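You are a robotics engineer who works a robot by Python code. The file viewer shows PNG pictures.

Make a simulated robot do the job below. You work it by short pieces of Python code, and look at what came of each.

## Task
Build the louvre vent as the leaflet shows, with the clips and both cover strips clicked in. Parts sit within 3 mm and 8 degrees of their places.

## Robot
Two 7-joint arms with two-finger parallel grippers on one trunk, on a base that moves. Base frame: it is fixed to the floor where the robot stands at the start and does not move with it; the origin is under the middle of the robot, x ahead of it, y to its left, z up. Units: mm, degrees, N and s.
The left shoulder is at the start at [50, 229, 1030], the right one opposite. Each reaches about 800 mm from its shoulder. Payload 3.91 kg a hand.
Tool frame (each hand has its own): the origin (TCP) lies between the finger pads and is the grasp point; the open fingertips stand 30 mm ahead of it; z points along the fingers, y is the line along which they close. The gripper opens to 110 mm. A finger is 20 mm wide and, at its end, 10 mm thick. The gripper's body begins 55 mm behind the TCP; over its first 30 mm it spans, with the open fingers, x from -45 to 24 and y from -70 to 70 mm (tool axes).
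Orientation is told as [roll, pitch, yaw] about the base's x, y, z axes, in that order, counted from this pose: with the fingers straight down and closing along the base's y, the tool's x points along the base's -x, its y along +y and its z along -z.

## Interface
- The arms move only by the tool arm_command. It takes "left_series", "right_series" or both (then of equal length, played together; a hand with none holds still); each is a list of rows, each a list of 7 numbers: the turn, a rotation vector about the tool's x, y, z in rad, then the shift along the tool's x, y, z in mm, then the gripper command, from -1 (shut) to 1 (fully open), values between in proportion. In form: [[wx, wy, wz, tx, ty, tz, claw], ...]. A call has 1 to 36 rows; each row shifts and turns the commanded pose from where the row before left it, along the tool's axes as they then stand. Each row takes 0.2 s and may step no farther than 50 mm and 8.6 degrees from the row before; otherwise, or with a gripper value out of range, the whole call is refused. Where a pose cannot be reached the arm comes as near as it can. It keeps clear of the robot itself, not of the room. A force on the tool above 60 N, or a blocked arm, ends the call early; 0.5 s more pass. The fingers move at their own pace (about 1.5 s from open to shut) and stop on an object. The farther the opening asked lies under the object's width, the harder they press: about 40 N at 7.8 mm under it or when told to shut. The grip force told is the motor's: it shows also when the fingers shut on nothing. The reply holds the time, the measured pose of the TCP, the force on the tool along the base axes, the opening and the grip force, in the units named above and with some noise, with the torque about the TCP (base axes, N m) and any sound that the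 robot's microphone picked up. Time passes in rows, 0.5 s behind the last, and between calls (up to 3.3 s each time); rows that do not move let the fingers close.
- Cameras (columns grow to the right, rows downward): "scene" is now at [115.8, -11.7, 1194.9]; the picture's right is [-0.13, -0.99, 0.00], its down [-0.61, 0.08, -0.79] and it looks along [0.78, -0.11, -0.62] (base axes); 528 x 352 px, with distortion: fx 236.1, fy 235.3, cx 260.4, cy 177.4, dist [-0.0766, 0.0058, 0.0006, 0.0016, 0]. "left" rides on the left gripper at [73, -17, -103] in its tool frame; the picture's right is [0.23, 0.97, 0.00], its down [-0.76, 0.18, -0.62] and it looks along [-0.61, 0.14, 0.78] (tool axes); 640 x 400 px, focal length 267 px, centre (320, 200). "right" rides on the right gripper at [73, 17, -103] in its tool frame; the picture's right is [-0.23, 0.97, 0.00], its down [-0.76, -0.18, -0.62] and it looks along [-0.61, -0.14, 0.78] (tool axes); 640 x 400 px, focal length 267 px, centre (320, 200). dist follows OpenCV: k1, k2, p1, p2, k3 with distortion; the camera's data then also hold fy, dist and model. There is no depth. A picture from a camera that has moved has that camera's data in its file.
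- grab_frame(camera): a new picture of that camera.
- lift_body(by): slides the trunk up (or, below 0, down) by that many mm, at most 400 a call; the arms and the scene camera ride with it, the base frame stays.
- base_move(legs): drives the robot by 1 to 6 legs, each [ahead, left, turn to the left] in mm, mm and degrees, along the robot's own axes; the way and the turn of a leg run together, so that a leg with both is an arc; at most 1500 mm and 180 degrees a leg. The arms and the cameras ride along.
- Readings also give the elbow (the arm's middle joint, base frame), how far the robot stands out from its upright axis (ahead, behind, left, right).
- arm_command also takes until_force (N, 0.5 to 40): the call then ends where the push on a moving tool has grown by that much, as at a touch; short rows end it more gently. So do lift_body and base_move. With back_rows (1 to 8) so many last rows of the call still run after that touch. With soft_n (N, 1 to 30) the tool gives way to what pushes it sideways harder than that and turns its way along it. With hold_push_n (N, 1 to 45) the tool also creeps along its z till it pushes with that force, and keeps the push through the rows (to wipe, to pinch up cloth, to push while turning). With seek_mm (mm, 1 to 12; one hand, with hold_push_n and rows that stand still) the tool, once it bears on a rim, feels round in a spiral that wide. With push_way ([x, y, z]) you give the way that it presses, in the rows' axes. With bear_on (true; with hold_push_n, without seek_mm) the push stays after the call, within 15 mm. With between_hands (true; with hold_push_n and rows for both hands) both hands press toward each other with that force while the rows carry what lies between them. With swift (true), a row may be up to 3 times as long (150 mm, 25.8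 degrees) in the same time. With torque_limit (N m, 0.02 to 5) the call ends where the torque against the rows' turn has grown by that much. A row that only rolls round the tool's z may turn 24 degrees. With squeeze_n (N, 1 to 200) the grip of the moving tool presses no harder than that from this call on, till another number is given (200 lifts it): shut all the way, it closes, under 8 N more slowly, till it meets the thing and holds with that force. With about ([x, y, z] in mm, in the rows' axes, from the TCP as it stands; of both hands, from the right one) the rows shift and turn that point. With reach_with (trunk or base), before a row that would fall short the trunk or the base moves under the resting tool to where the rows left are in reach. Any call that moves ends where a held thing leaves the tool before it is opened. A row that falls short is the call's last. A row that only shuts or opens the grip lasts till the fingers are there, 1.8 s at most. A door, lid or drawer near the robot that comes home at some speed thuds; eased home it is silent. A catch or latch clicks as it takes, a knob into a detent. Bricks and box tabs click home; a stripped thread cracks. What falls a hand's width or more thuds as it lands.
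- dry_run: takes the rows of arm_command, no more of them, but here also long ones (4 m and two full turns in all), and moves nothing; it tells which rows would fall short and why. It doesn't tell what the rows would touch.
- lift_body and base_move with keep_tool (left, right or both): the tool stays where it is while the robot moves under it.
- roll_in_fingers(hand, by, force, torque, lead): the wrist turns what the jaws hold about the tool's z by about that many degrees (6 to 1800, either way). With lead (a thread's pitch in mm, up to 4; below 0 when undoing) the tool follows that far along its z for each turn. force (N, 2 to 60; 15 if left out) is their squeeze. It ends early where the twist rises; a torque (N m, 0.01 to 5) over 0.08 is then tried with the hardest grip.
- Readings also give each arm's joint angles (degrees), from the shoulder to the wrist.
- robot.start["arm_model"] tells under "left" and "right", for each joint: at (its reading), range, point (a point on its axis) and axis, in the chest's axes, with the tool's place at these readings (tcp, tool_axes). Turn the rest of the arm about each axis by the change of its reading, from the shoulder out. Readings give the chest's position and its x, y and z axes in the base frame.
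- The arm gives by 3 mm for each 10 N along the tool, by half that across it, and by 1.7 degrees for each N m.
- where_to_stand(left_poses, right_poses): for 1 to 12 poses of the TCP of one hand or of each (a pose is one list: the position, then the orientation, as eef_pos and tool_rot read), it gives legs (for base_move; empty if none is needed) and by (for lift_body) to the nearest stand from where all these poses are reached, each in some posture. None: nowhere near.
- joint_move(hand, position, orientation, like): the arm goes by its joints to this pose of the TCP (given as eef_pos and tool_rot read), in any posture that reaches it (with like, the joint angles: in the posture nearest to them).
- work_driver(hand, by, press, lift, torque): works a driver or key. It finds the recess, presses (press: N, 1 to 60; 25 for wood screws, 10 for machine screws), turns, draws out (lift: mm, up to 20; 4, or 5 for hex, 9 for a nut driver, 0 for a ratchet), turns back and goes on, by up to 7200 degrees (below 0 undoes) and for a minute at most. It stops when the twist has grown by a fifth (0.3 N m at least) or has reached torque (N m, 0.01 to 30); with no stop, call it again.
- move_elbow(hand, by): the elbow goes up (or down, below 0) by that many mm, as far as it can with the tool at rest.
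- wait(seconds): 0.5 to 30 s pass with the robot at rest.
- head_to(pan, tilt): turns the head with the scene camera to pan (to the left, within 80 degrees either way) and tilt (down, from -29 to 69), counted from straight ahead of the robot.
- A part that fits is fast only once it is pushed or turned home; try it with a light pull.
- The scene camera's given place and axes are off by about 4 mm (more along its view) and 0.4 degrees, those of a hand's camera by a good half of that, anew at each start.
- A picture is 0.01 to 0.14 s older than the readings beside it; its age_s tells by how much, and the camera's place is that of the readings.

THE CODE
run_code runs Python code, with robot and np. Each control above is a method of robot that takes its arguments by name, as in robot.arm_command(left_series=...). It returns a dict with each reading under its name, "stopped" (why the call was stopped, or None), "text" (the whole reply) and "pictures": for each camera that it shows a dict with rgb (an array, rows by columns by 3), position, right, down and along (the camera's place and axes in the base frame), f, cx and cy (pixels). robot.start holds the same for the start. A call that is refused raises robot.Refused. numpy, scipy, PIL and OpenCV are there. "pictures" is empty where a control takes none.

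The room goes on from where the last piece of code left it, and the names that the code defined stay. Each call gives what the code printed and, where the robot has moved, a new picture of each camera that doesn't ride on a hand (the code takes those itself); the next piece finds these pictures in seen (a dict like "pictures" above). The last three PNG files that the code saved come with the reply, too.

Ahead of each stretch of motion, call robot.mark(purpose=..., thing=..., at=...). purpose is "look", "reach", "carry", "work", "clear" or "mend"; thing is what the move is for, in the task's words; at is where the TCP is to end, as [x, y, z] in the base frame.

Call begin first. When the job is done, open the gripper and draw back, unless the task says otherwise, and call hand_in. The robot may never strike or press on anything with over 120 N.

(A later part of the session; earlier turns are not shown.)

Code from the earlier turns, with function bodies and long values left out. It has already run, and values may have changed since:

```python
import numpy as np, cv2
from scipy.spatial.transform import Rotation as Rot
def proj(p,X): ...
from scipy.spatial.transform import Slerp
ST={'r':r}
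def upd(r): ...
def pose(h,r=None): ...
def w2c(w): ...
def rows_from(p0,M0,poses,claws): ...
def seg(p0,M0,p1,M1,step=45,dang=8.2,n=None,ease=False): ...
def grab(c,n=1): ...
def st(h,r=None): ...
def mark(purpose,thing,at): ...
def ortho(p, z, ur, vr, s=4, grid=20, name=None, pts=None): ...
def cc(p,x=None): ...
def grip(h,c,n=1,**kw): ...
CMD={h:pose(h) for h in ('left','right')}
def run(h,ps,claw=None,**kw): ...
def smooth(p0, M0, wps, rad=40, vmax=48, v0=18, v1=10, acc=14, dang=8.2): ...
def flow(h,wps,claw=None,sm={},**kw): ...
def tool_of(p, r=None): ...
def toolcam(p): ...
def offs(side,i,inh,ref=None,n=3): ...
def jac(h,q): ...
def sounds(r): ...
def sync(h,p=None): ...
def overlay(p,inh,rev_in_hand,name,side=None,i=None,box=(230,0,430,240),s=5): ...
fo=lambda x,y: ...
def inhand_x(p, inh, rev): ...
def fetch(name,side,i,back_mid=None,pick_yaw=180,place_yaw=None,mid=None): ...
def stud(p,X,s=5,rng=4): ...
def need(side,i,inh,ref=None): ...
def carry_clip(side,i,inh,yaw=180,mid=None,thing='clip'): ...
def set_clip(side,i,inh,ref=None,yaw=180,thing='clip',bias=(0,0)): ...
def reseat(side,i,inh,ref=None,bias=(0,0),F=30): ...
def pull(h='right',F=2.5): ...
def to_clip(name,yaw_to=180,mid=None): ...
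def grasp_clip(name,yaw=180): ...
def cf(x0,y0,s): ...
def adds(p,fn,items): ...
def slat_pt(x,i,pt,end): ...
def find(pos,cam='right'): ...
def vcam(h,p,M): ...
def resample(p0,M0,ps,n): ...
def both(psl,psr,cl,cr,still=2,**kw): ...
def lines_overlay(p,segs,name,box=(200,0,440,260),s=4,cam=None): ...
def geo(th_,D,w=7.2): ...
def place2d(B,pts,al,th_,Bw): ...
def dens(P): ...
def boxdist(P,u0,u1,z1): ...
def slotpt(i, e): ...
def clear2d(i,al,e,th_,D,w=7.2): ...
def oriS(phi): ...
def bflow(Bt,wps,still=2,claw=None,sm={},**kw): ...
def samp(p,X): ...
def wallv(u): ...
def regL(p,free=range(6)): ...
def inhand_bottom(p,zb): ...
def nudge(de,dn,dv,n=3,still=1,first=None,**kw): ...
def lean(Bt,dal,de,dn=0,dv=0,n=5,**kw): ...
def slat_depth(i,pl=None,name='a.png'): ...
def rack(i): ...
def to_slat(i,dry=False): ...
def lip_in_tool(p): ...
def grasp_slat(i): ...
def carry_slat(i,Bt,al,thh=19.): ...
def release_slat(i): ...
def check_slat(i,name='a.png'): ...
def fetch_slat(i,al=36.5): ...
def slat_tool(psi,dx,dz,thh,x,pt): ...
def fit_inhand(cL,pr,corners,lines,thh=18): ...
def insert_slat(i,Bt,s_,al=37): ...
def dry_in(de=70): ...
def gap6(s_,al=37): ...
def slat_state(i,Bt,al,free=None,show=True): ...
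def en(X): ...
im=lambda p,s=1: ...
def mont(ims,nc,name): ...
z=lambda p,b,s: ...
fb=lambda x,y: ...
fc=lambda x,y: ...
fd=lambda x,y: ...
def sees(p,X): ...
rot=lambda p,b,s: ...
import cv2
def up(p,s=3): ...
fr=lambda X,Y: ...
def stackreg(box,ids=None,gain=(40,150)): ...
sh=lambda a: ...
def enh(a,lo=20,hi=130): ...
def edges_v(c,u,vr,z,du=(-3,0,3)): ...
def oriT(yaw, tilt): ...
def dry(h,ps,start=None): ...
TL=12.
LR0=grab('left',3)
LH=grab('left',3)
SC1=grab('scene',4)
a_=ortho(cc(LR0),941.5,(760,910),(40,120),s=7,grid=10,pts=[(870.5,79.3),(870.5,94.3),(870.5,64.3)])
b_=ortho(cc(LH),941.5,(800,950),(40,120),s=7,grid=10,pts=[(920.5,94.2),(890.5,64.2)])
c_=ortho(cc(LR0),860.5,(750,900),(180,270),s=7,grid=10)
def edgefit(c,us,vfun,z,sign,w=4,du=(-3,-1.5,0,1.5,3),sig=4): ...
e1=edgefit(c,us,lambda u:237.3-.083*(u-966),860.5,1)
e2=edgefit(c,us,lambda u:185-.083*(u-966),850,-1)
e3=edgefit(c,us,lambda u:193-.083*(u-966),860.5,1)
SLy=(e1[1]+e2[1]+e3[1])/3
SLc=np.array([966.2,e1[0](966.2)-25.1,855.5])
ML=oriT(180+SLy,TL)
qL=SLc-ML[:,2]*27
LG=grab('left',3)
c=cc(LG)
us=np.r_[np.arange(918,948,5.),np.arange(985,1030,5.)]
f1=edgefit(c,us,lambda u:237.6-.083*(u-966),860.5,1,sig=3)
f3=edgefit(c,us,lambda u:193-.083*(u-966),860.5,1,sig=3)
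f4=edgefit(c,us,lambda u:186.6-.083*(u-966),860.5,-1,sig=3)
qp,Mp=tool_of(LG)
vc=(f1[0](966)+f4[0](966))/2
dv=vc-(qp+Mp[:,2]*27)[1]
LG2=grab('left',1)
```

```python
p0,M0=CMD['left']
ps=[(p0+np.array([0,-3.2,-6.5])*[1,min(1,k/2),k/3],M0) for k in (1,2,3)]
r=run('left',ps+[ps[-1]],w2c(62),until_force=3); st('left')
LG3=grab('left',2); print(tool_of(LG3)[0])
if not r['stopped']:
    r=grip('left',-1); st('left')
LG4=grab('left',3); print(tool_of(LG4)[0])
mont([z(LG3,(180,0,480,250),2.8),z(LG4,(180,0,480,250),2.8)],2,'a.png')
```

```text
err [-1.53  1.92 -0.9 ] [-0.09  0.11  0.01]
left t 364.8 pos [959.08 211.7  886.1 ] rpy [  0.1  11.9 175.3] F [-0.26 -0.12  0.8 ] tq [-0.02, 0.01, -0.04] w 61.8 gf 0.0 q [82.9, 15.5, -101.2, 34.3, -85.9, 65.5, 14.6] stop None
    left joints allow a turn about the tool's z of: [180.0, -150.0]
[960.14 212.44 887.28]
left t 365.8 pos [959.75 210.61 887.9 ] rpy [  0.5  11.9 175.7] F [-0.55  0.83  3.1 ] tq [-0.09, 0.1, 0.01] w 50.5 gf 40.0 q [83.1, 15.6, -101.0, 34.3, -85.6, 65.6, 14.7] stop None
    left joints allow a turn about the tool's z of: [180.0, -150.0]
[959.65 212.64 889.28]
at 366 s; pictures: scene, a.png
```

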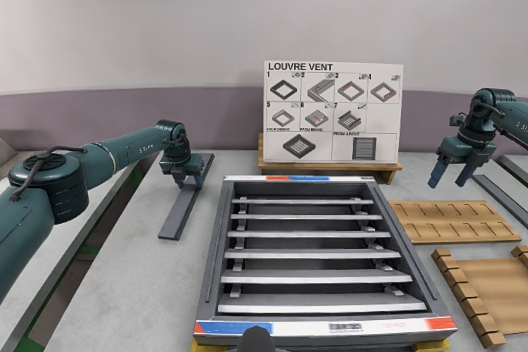

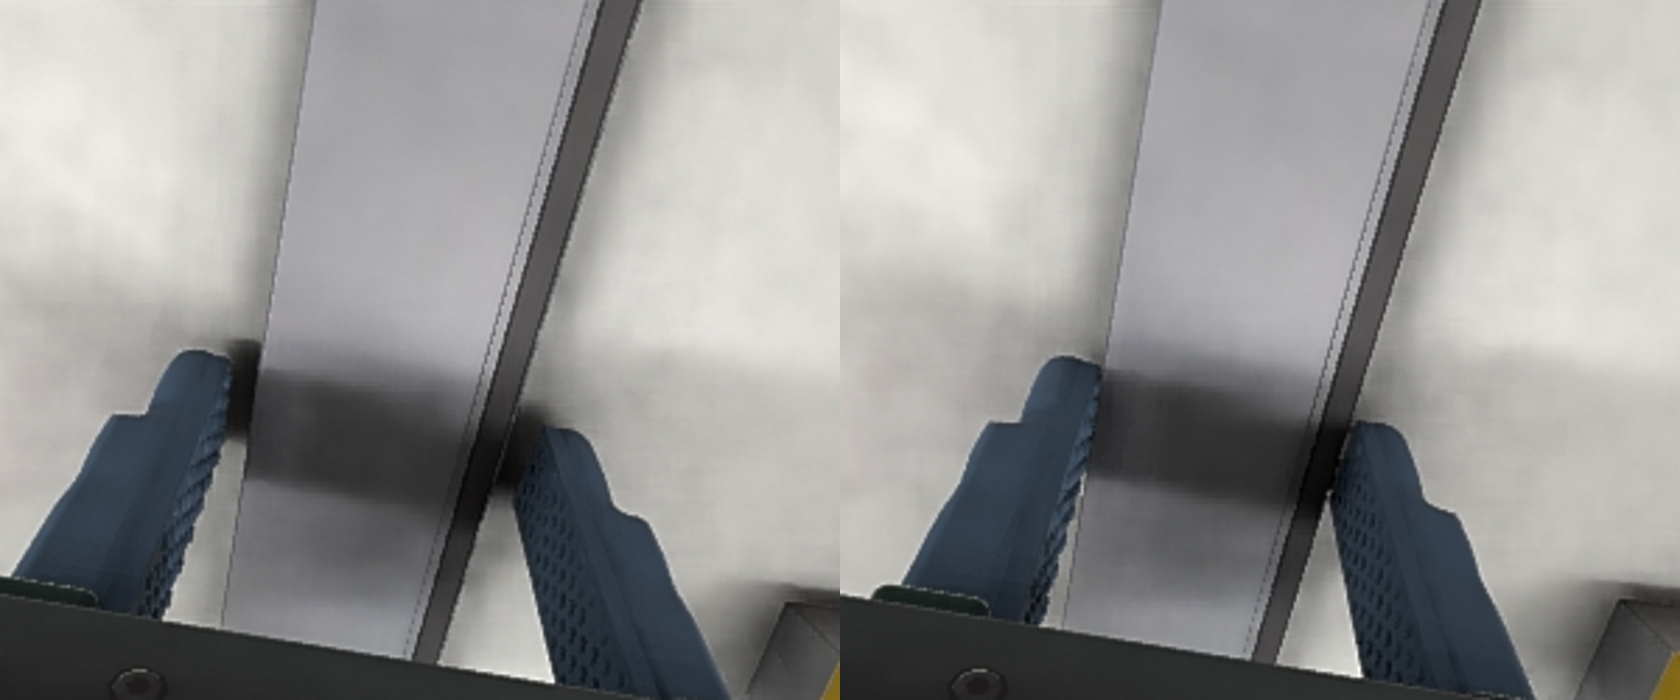

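```python
p0,M0=CMD['left']
mark('mend','cover strip',p0+[0,0,-4.5])
ps=[(p0,M0)]*2+[(p0+np.array([0.5,-.3,-4.6])*k/3,M0) for k in (1,2,3)]
r=run('left',ps+[ps[-1]],w2c(56)) ; st('left')
LG3=grab('left',2); print(tool_of(LG3)[0])
mont([z(LG3,(180,0,480,250),2.8),z(LG4,(180,0,480,250),2.8)],2,'a.png')
```

```text
err [ 0.49 -0.26 -0.3 ] [ 0.02  0.2  -0.17]
left t 367.4 pos [961.59 209.21 882.1 ] rpy [  0.   11.8 175.1] F [-0.88  0.21 -0.4 ] tq [0.04, 0.02, 0.05] w 56.6 gf 0.0 q [82.4, 14.4, -101.1, 32.4, -85.8, 65.3, 13.6] stop None
    left joints allow a turn about the tool's z of: [180.0, -160.0]
[961.1  210.89 882.79]
at 367 s; pictures: scene, a.png
```

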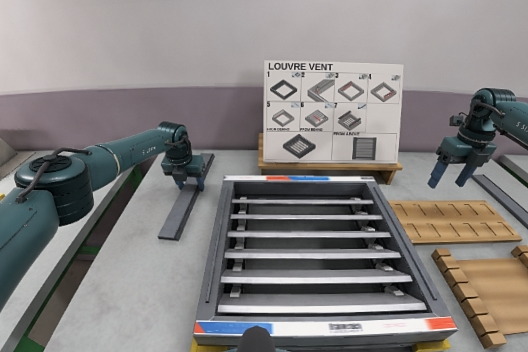

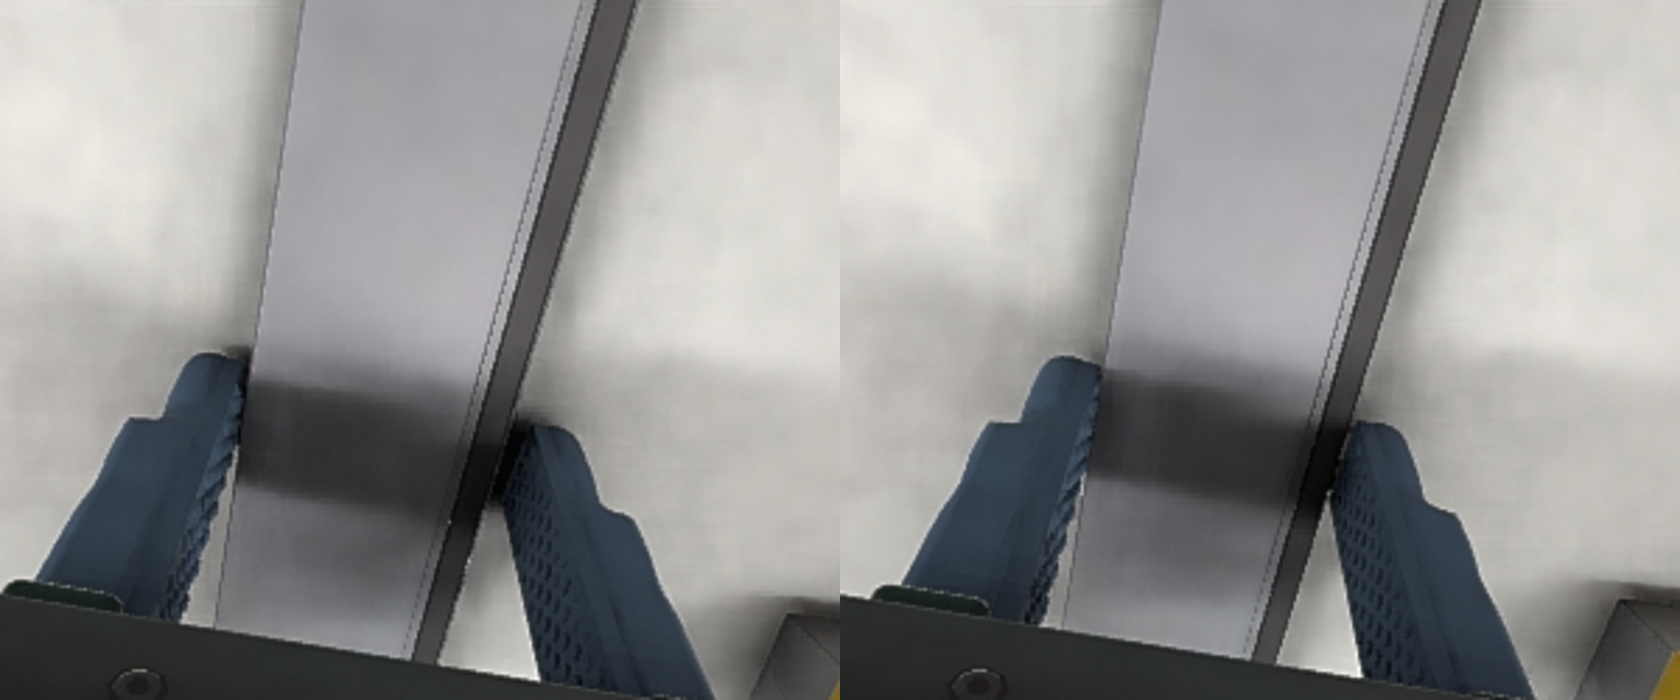

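```python
mark('reach','cover strip',CMD['left'][0])
r=grip('left',-1); st('left')
LG5=grab('left',4); SC2=grab('scene',6); qg,Mg=tool_of(LG5); qe,Me=pose('left'); print(qg,qe)
c=cc(LG5)
us=np.r_[np.arange(925,948,5.),np.arange(988,1030,5.)]
f1=edgefit(c,us,lambda u:237.6-.083*(u-966),861,1,sig=3); f3=edgefit(c,us,lambda u:193-.083*(u-966),861,1,sig=3); f4=edgefit(c,us,lambda u:186.6-.083*(u-966),861,-1,sig=3)
for e in (f1,f3,f4): print(e[0](966),e[1:])
print('tool yaw',np.degrees(np.arctan2(Mg[1,1],Mg[0,1])))
z(LG5,(180,0,480,250),3.5).save('a.png')
ortho(SC2,861,(740,1190),(150,290),s=2.2,name='b.png')
```

```text
left t 368.4 pos [961.54 209.97 884.  ] rpy [  0.5  12.  175.5] F [-0.52  0.93  2.6 ] tq [-0.1, 0.06, 0.02] w 51.7 gf 39.7 q [82.5, 14.5, -100.9, 32.4, -85.5, 65.4, 13.6] stop None
    left joints allow a turn about the tool's z of: [180.0, -160.0]
[961.02 210.15 885.81] [961.54 209.97 884.  ]
235.38079794177196 (np.float64(-4.70159090938796), np.float64(0.05241651838186623), np.float64(1.0))
189.92920754431444 (np.float64(-4.79797741016899), np.float64(0.038335867044325296), np.float64(1.0))
183.62416526361596 (np.float64(-4.856502222429791), np.float64(0.05095546268363348), np.float64(1.0))
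tool yaw -94.76568043438022
at 368 s; pictures: scene, a.png, b.png
```

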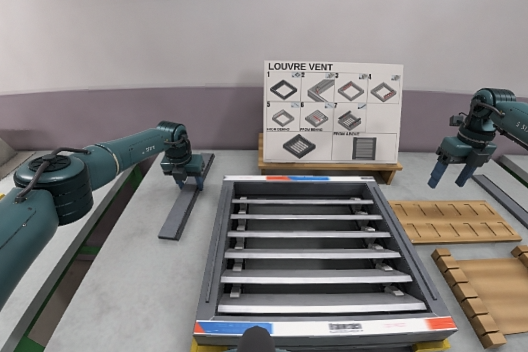

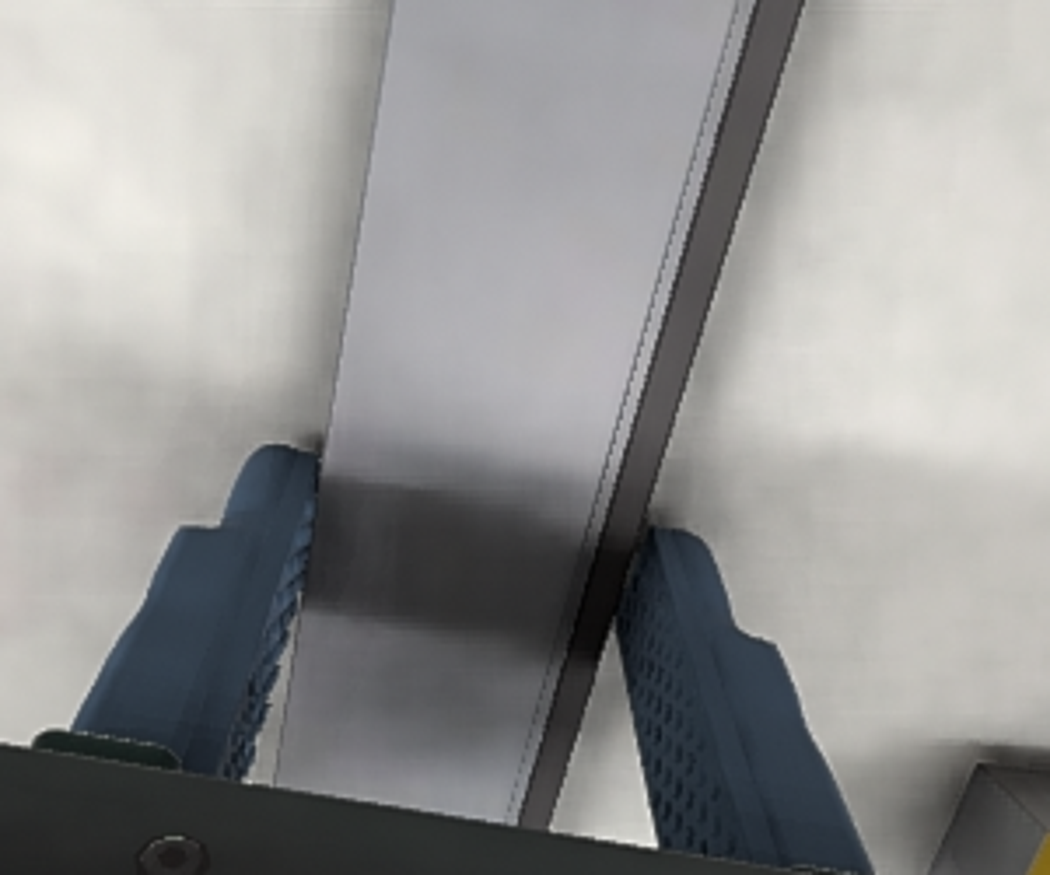

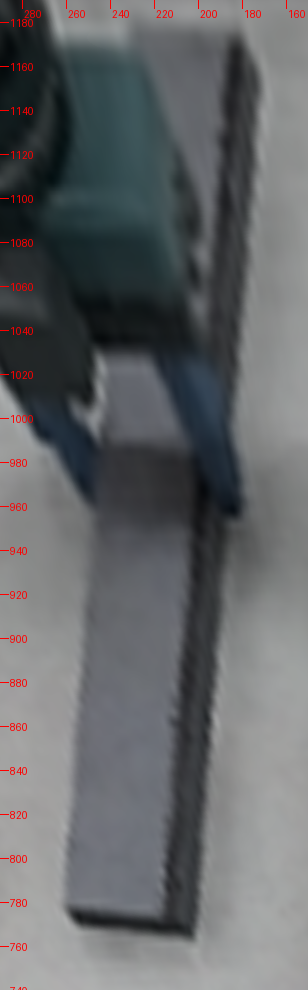

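```python
qa=(qg+qe)/2; p0,M0=CMD['left']
Rs=Rot.from_euler('z',-4.78,degrees=True).as_matrix()
Bs=M0.T@(np.array([966.2,209.5,850.])-qa); Ms=M0.T@Rs   # strip's bottom centre and axes in the tool frame
print(Bs)
def sflow(h,Bs,Ms,wps,still=2,sm={},**kw):
    p0,M0=CMD[h]
    ps=smooth(p0+M0@Bs,M0,[(w[0],None if w[1] is None else Rot.from_euler('z',w[1],degrees=True).as_matrix()@Ms.T)+tuple(w[2:]) for w in wps],**sm)
    ps=[(b-M@Bs,M) for b,M in ps]; out=[];q,N=p0,M0
    for b,M in ps:
        out+=seg(q,N,b,M,step=49,dang=8.5); q,N=b,M
    out+=[out[-1]]*still
    if kw.pop('dry',False): return len(out),robot.dry_run(**{h+'_series':rows_from(p0,M0,out,[-1]*len(out))})['text']
    return run(h,out,None,**kw)
b0_=p0+M0@Bs
wps=[(b0_+[0,0,25],-4.78,10),(b0_+[-25,-8,132],None,45),((735,70,980),-0.15,20),((722,61.7,960),-0.15)]
sm=dict(vmax=38,v0=6,v1=6,acc=7)
d=sflow('left',Bs,Ms,wps,sm=sm,dry=True); print(d)
if 'every row' in d[1]:
    mark('carry','cover strip',np.array([722,66.7,941.5])-Rot.from_euler('z',-.15,degrees=True).as_matrix()@Ms.T@Bs)
    r=sflow('left',Bs,Ms,wps,sm=sm,still=3); st('left')
    LA=grab('left',4); SC3=grab('scene',6); q_,M_=tool_of(LA); print(q_+M_@Bs, pose('left')[0]+pose('left')[1]@Bs)
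    im(LA,2).save('a.png'); z(SC3,(160,140,300,352),5).save('b.png')
```

```text
[-2.42  0.16 35.17]
(17, 'every row is in reach')
   err [1.02 0.09 0.29] [0.  0.3 0. ]
left t 372.1 pos [718.07  61.96 995.2 ] rpy [  0.   11.7 179.9] F [ 0.32 -0.01 -2.  ] tq [0.03, -0.01, 0.0] w 50.7 gf 35.3 q [103.2, 27.5, -104.1, 111.2, -93.8, 76.8, 83.5] stop None
    left joints allow a turn about the tool's z of: [250.0, -90.0]
[722.91  63.86 960.82] [722.83  61.79 960.27]
at 372 s; pictures: scene, a.png, b.png
```

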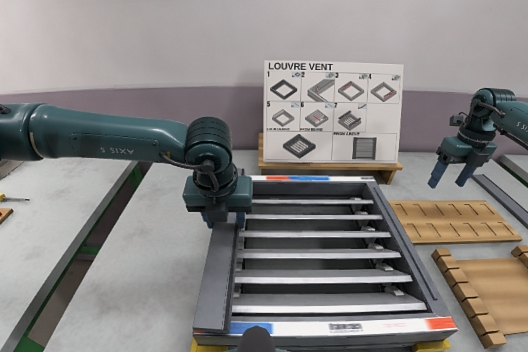

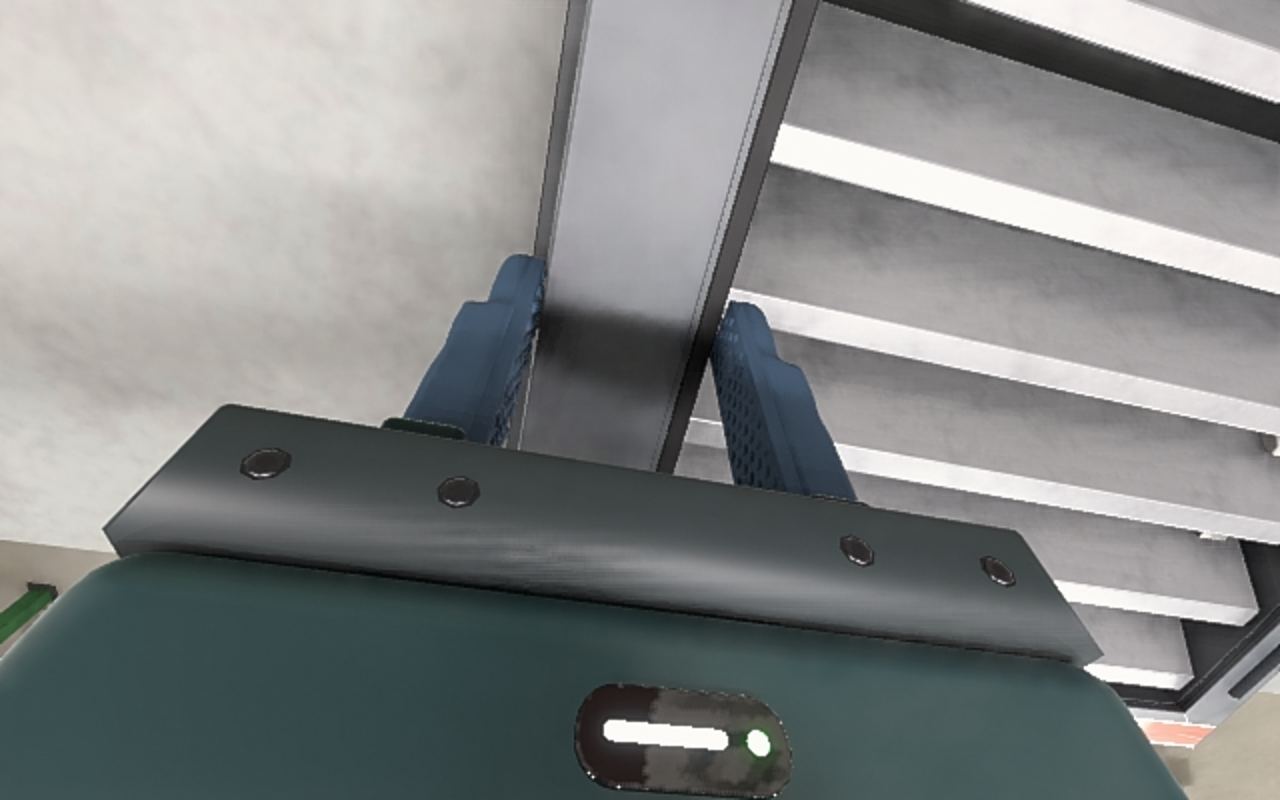

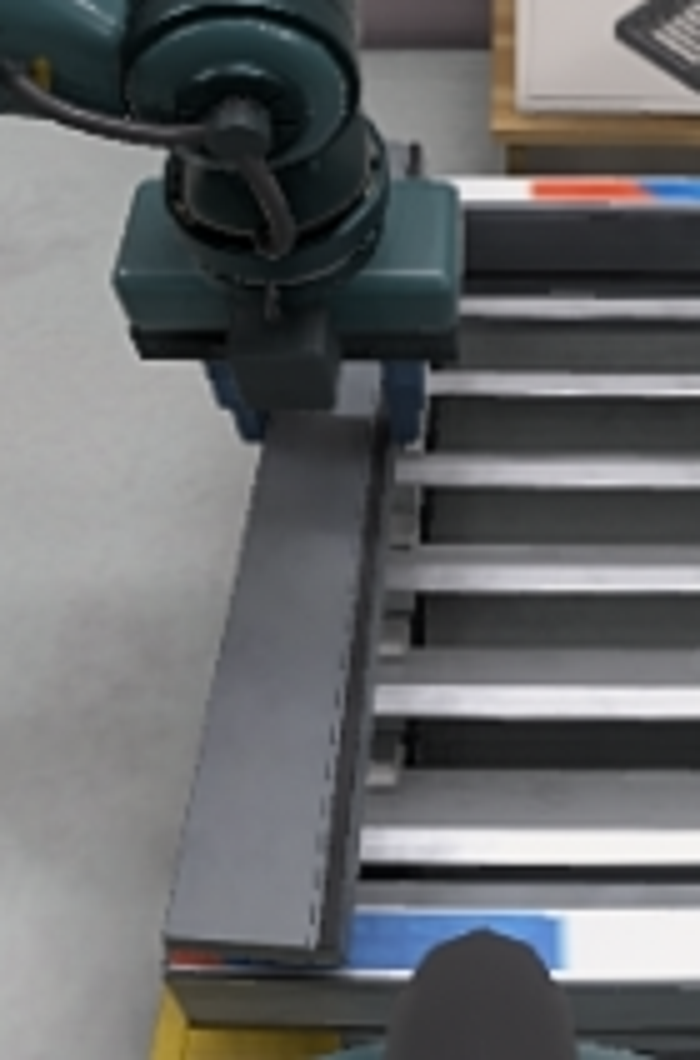

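```python
def relcam(p,Bs,Ms):
    # camera in the strip's own (assumed) frame
    t=toolcam(p); c=dict(t); c['position']=Ms.T@(t['position']-Bs)
    for a in ('right','down','along'): c[a]=Ms.T@t[a]
    return c
def inhand(p,Bs,Ms,us=None,zt=10.7):
    c=relcam(p,Bs,Ms); us=np.r_[np.arange(-42,-20,3.),np.arange(22,66,3.)] if us is None else us
    e1=edgefit(c,us,lambda u:25.9+0*u,zt,1,w=2,du=(-1.5,0,1.5),sig=3); e3=edgefit(c,us,lambda u:-19.5+0*u,zt,1,w=2,du=(-1.5,0,1.5),sig=3); e4=edgefit(c,us,lambda u:-25.9+0*u,zt,-1,w=2,du=(-1.5,0,1.5),sig=3)
    for e in (e1,e3,e4): print('  ',np.round([e[0](-30),e[0](0),e[0](60),e[1],e[2],e[3]],2))
    return c
c1=inhand(LG5,Bs,Ms); c2=inhand(LA,Bs,Ms); print(c2['position'])
mont([ortho(c1,10.7,(-60,80),(-40,40),s=7,grid=10),ortho(c2,10.7,(-60,80),(-40,40),s=7,grid=10),ortho(cc(LA),941.5,(660,800),(30,110),s=7,grid=10)],3,'a.png')
mont([z(SC3,(185,310,245,352),14),z(SC1,(185,310,245,352),14),z(SC3,(215,155,275,197),14),z(SC1,(215,155,275,197),14)],2,'b.png')
```

```text
[25.74 25.79 25.89  0.09  0.06  1.  ]
   [-19.3  -19.27 -19.23   0.04   0.06   1.  ]
   [-25.52 -25.52 -25.52  -0.     0.06   1.  ]
   [24.31 24.67 25.39  0.68  0.85  1.  ]
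   [-19.47 -19.46 -19.44   0.02   0.06   1.  ]
   [-25.41 -25.44 -25.5   -0.05   0.05   1.  ]
[ 43.45  14.8  155.04]
at 372 s; pictures: a.png, b.png
```

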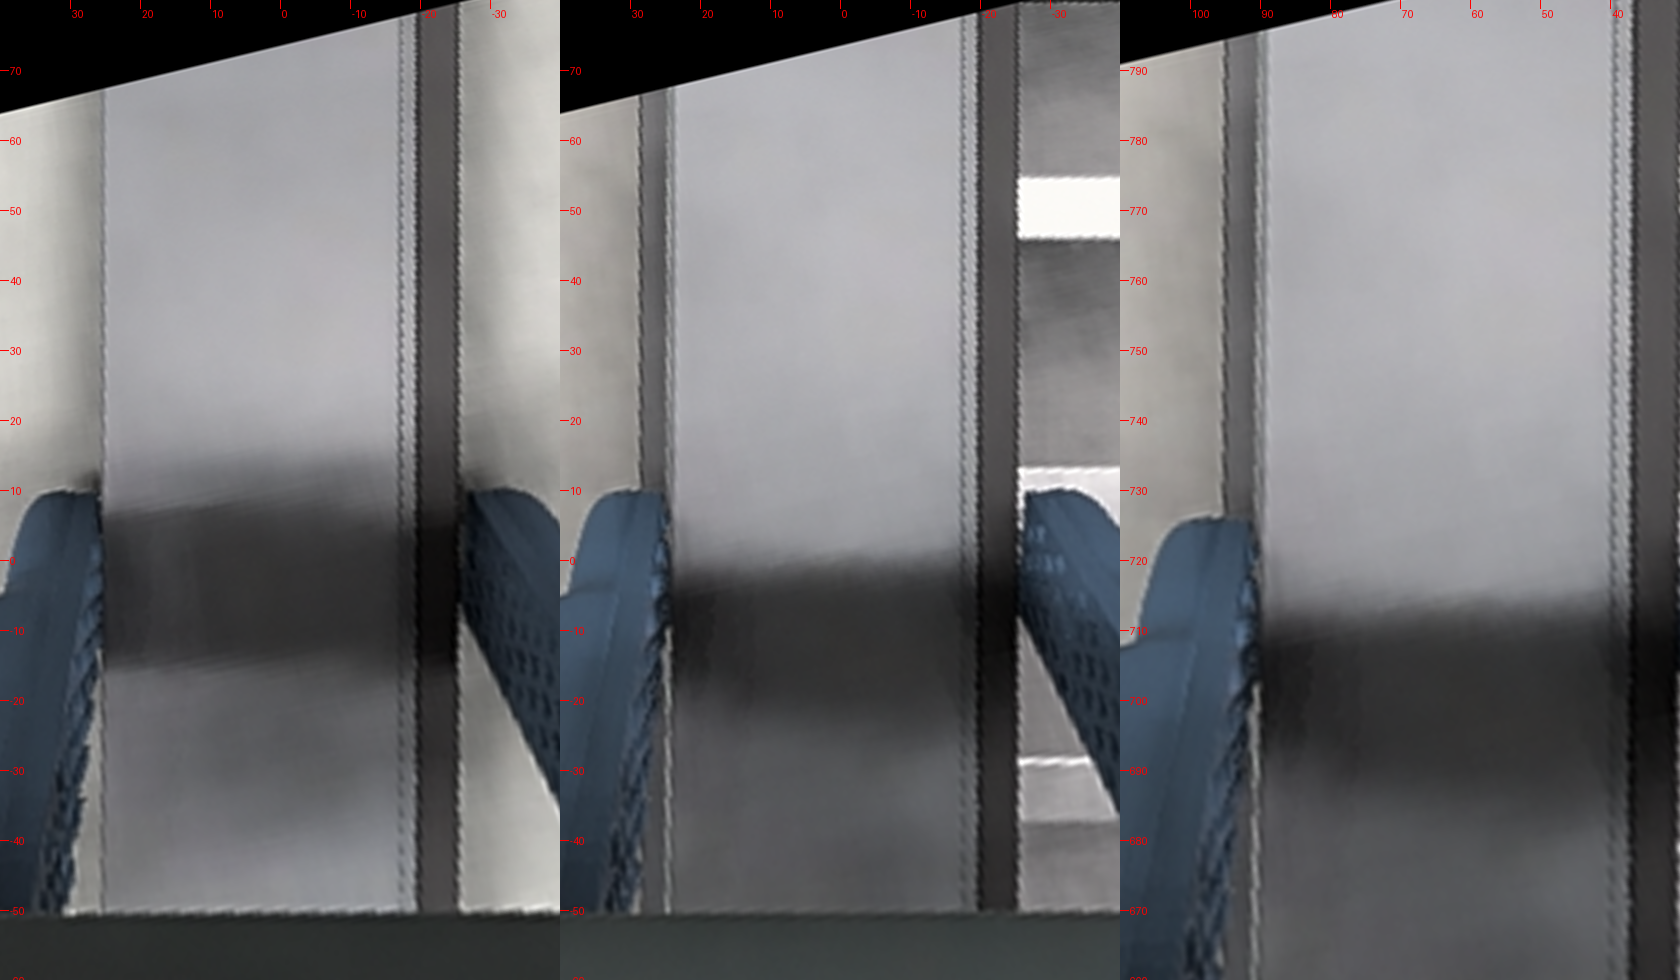

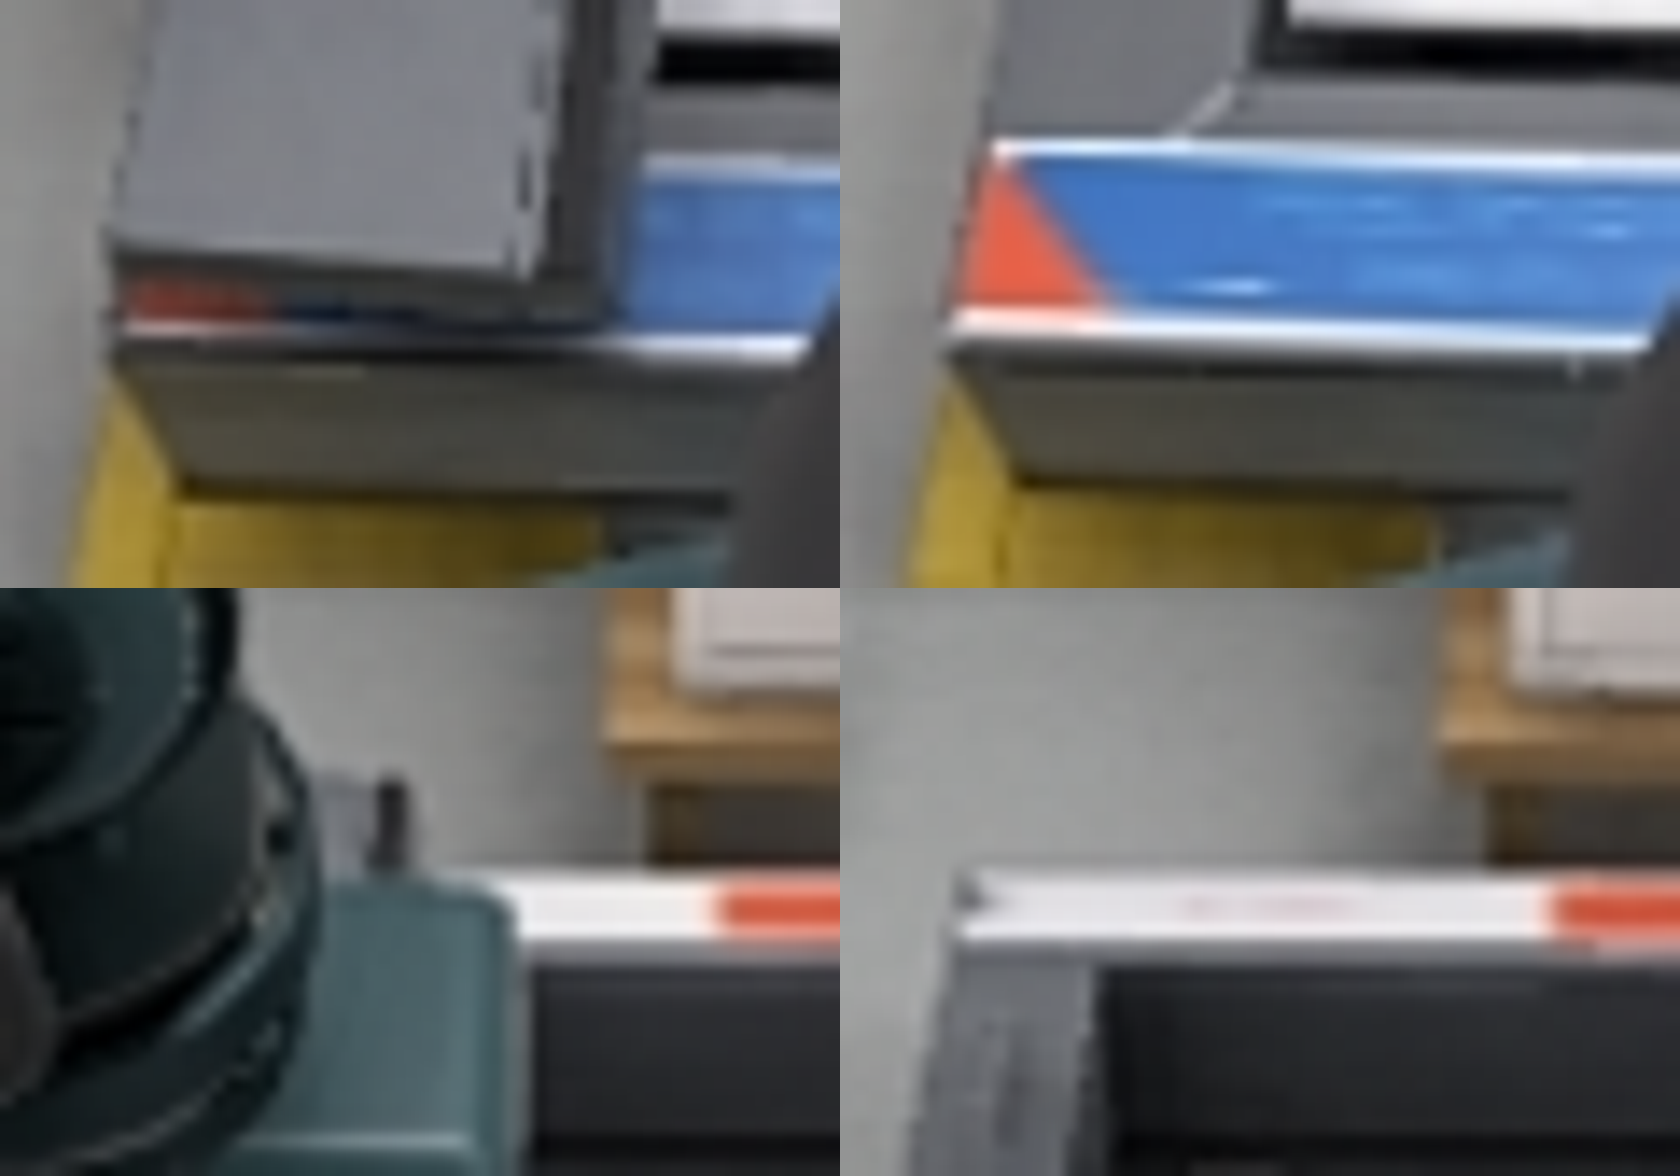

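```python
LA2=grab('left',3); c3=inhand(LA2,Bs,Ms); print(ST['r']['time_s'])
# register the scene camera on the frame's top corners
FR=lambda du,dv:np.array([720.5+du+.0026*dv,-115.3+dv-.0026*du,941.5])
L=[(FR(-200,210),FR(-200,-210),'red'),(FR(200,210),FR(200,-210),'red'),(FR(-200,210),FR(200,210),'red'),(FR(-200,-210),FR(200,-210),'red')]
mont([z(SC1,(185,315,215,345),20),z(SC1,(440,315,470,345),20),z(SC1,(210,165,240,195),20),z(SC1,(360,165,390,195),20),z(SC3,(185,315,245,345),20).crop((0,0,600,600)),z(SC3,(215,315,245,345),20)],3,'a.png')
print(proj(SC1,np.array([FR(-200,210),FR(-200,-210),FR(200,210),FR(200,-210)])),SC1['position'],SC3['position'])
```

```text
[24.32 24.67 25.38  0.68  0.85  1.  ]
   [-19.48 -19.46 -19.44   0.03   0.06   1.  ]
   [-25.41 -25.44 -25.5   -0.06   0.04   1.  ]
372.1
[[193.31 338.59]
 [462.71 333.02]
 [225.15 176.89]
 [374.77 177.62]] [ 402.43   -7.35 1343.3 ] [ 403.68   -6.21 1342.8 ]
at 372 s; pictures: a.png
```

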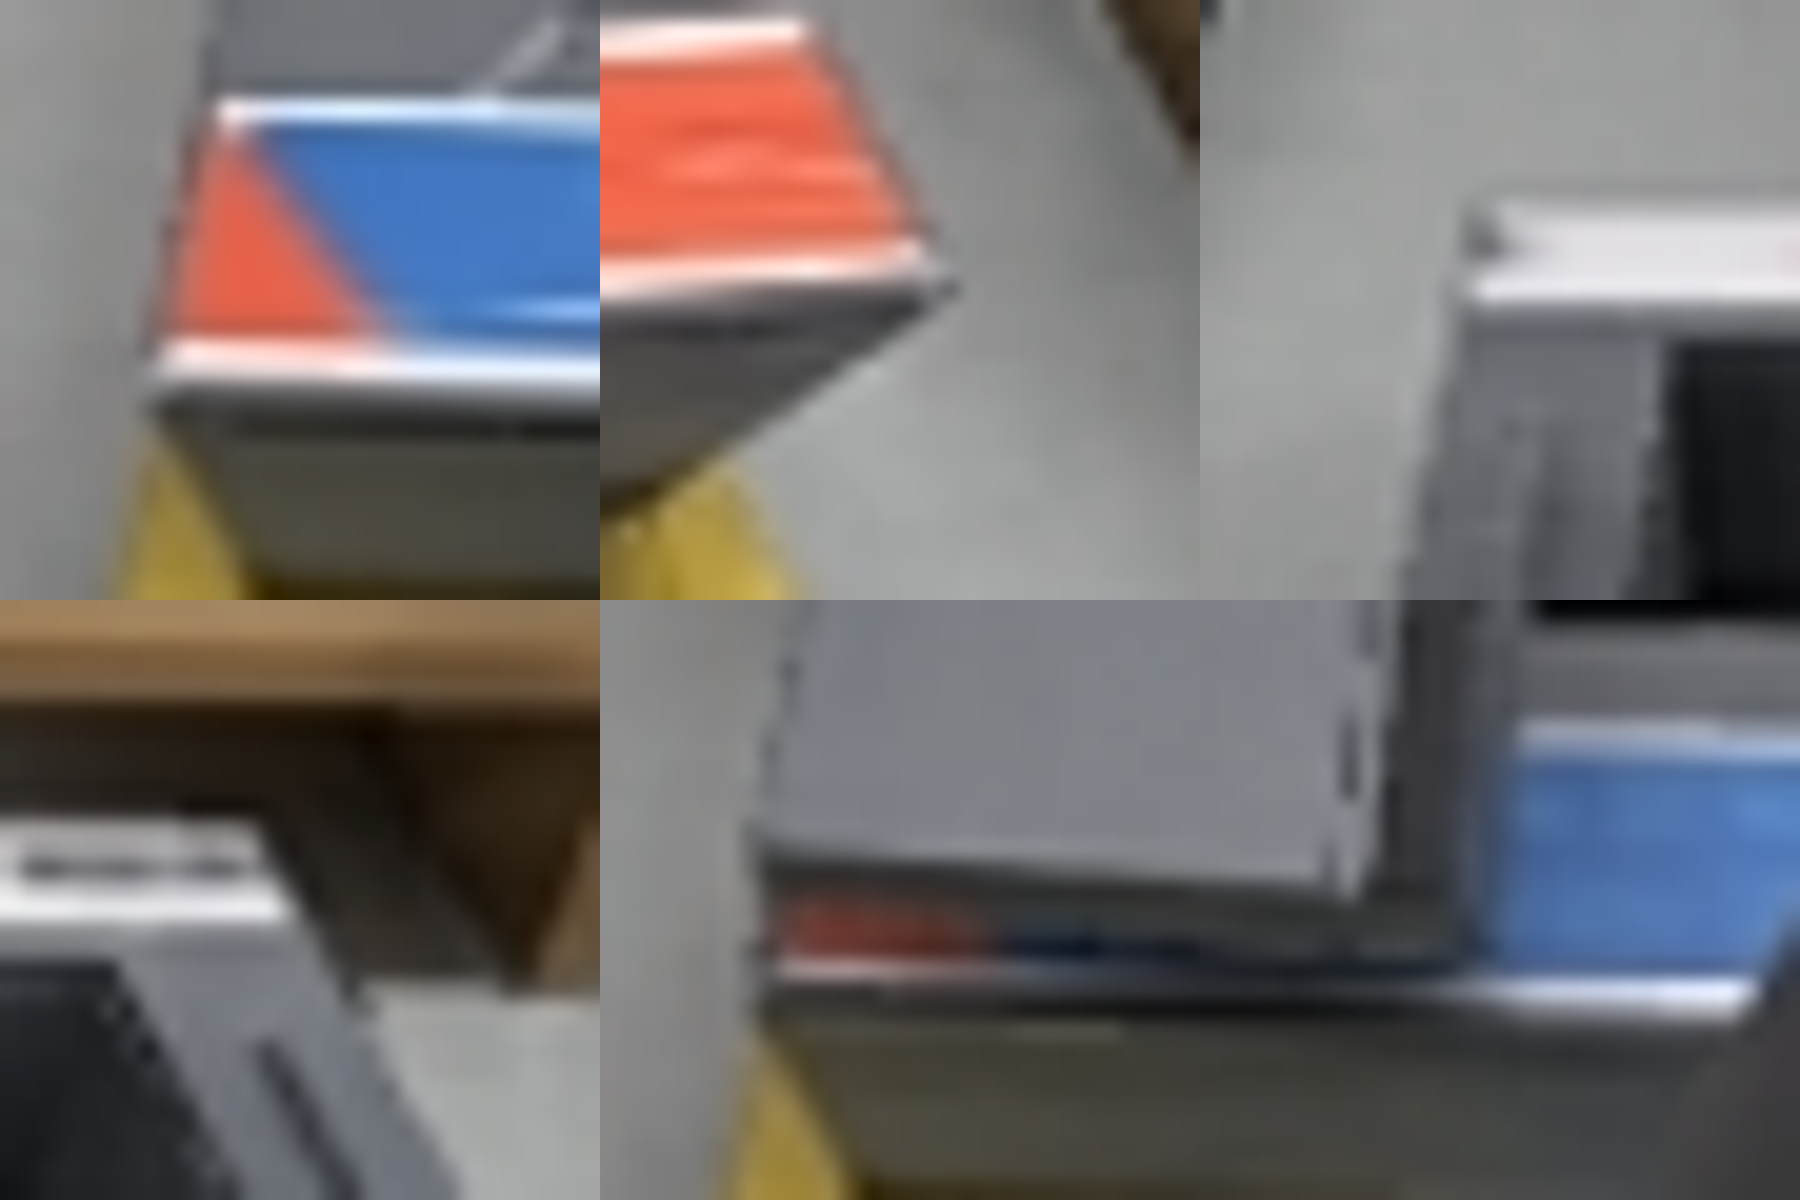

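```python
from scipy.optimize import least_squares
def adj(p,x):
    q=dict(p); q['position']=np.array(p['position'])+x[:3]; Rr=Rot.from_rotvec(np.radians(x[3:])).as_matrix()
    for a in ('right','down','along'): q[a]=Rr@p[a]
    return q
def regS(p,obs):
    X=np.array([o[0] for o in obs]); uv=np.array([o[1] for o in obs])
    s=least_squares(lambda x:np.r_[(proj(adj(p,x),X)-uv).ravel()/.3,x[:3]/4,x[3:]/.5],np.zeros(6))
    print('   reg',np.round(s.x,2),np.round(s.fun[:-6]*.3,2)); return adj(p,s.x)
obsF=[(FR(-200,210),(191.75,334.5)),(FR(-200,-210),(457.5,328.75)),(FR(200,210),(222.9,174.4)),(FR(200,-210),(372.25,175.5))]
cs=regS(SC1,obsF)
sh=cv2.phaseCorrelate(SC1['rgb'][180:345,260:470].mean(2),SC3['rgb'][180:345,260:470].mean(2)); print(sh)
def strip_pts(x,pts):
    Rr=Rot.from_euler('z',x[3],degrees=True).as_matrix()@Rot.from_euler('y',-x[4],degrees=True).as_matrix()@Rot.from_euler('x',x[5],degrees=True).as_matrix()
    return x[:3]+np.array(pts,float)@Rr.T
pts=[(-200,25.8,10.7),(-200,-18.3,11.5),(-200,-29.2,0),(200,-22.4,12.3)]
uv=np.array([(192.0,326.1),(221.25,329.),(228.5,332.5),(242.5,168.1)])-np.array(sh[0])
x0=np.array([721.,63,960.5,0,-.2,11.5])
s=least_squares(lambda x:np.r_[(proj(cs,strip_pts(x,pts))-uv).ravel()/.3,(x-x0)/[10,10,1.5,1,.3,3]],x0); print(np.round(s.x,2),np.round(s.fun[:8]*.3,2))
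print(strip_pts(s.x,[(-200,25.8,0),(0,25.8,0),(200,25.8,0)]), FR(-200,210),FR(0,210))
ca=cc(LA); er=edgefit(ca,np.arange(730,792,3.),lambda u:95.2+0*u,941.5,1,w=2,du=(-1.5,0,1.5),sig=3); print('rail',er[0](760),er[1:])
print('strip yaw',np.degrees(np.arctan2(*(tool_of(LA)[1]@Ms)[1::-1,0])))
# slats as yaw reference
for u0 in (778.5,726.5):
    o=[]
    for v in np.arange(-200,20,10.):
        uu=np.arange(-6,8,.1)+u0; g=np.mean([samp(ca,np.stack([uu,np.full_like(uu,v+d),np.full_like(uu,936.2)],1)) for d in (-3,0,3)],0)
        if 0<proj(ca,[u0,v,936.2])[0][0]<635: o.append((v,uu[np.gradient(g).argmin()]))
    o=np.array(o); k=np.polyfit(o[:,0],o[:,1],1); print(u0,k[1],-np.degrees(k[0]),(o[:,1]-np.polyval(k,o[:,0])).std())
```

```text
reg [-2.04 -0.28  0.91 -0.37  0.54 -0.3 ] [-0.13  0.06  0.04 -0.02  0.33  0.02 -0.18 -0.06]
((0.33177796162502204, 0.1985811996549387), 0.9835624429490121)
[722.35  65.9  958.    -0.31  -0.29  12.4 ] [-0.65 -0.12  0.73  0.14 -0.07 -0.01 -0.   -0.21]
[[522.52  92.17 964.55]
 [722.51  91.1  963.54]
 [922.51  90.03 962.52]] [521.05  95.22 941.5 ] [721.05  94.7  941.5 ]
rail 95.36190476190477 (np.float64(-0.10913468613578556), np.float64(0.045971498613892575), np.float64(1.0))
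strip yaw -0.27382609485625015
778.5 780.2107843137256 -0.19660316499597796 0.10707390542335425
726.5 728.5569734613215 -0.10837993301453805 0.07440539927521214
at 372 s; pictures: none, as the robot has not moved
```

```python
Es=Bs+Ms@np.array([0,25.5,5.0]); Ms2=Ms@Rot.from_euler('x',11.8,degrees=True).as_matrix()
p0,M0=CMD['left']; E0=p0+M0@Es
Rg=Rot.from_euler('z',0.0,degrees=True).as_matrix()@Rot.from_euler('y',-.25,degrees=True).as_matrix()
M1=Rg@Ms2.T; E1=E0+[-1.2,5.5,-12.5]
sl=Slerp([0,1],Rot.from_matrix([M0,M1])); ps=[]
for t,tz in ((.2,.03),(.5,.15),(.8,.45),(.96,.8),(1,1)):
    M=sl(t).as_matrix(); E=E0+(E1-E0)*[t,t,tz]; ps.append((E-M@Es,M))
mark('carry','cover strip',E1+[0,0,-11]-M1@Es)
r=run('left',ps+[ps[-1]]*2); st('left')
LB=grab('left',4); SC4=grab('scene',6); q_,M_=tool_of(LB); print(q_+M_@Es, pose('left')[0]+pose('left')[1]@Es)
inhand(LB,Bs,Ms)
mont([z(LB,(200,0,440,250),3.5),z(SC4,(185,310,245,352),14)],2,'a.png')
ortho(cc(LB),941.5,(660,800),(30,110),s=7,grid=10,name='b.png')
```

```text
err [-0.67 -0.07 -0.24] [-0.13  0.08 -0.16]
left t 373.6 pos [715.1   73.94 986.7 ] rpy [  12.2   11.9 -177.6] F [-0.32 -0.31 -1.6 ] tq [0.04, 0.02, 0.01] w 50.7 gf 35.6 q [99.1, 37.5, -102.1, 115.9, -96.2, 66.9, 80.9] stop None
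    left joints allow a turn about the tool's z of: [250.0, -90.0]
[721.34  94.2  952.99] [720.2   92.54 952.21]
   [25.64 26.06 26.89  0.8   0.77  1.  ]
   [-19.4  -19.42 -19.45  -0.03   0.06   1.  ]
   [-25.42 -25.44 -25.49  -0.04   0.05   1.  ]
at 374 s; pictures: scene, a.png, b.png
```

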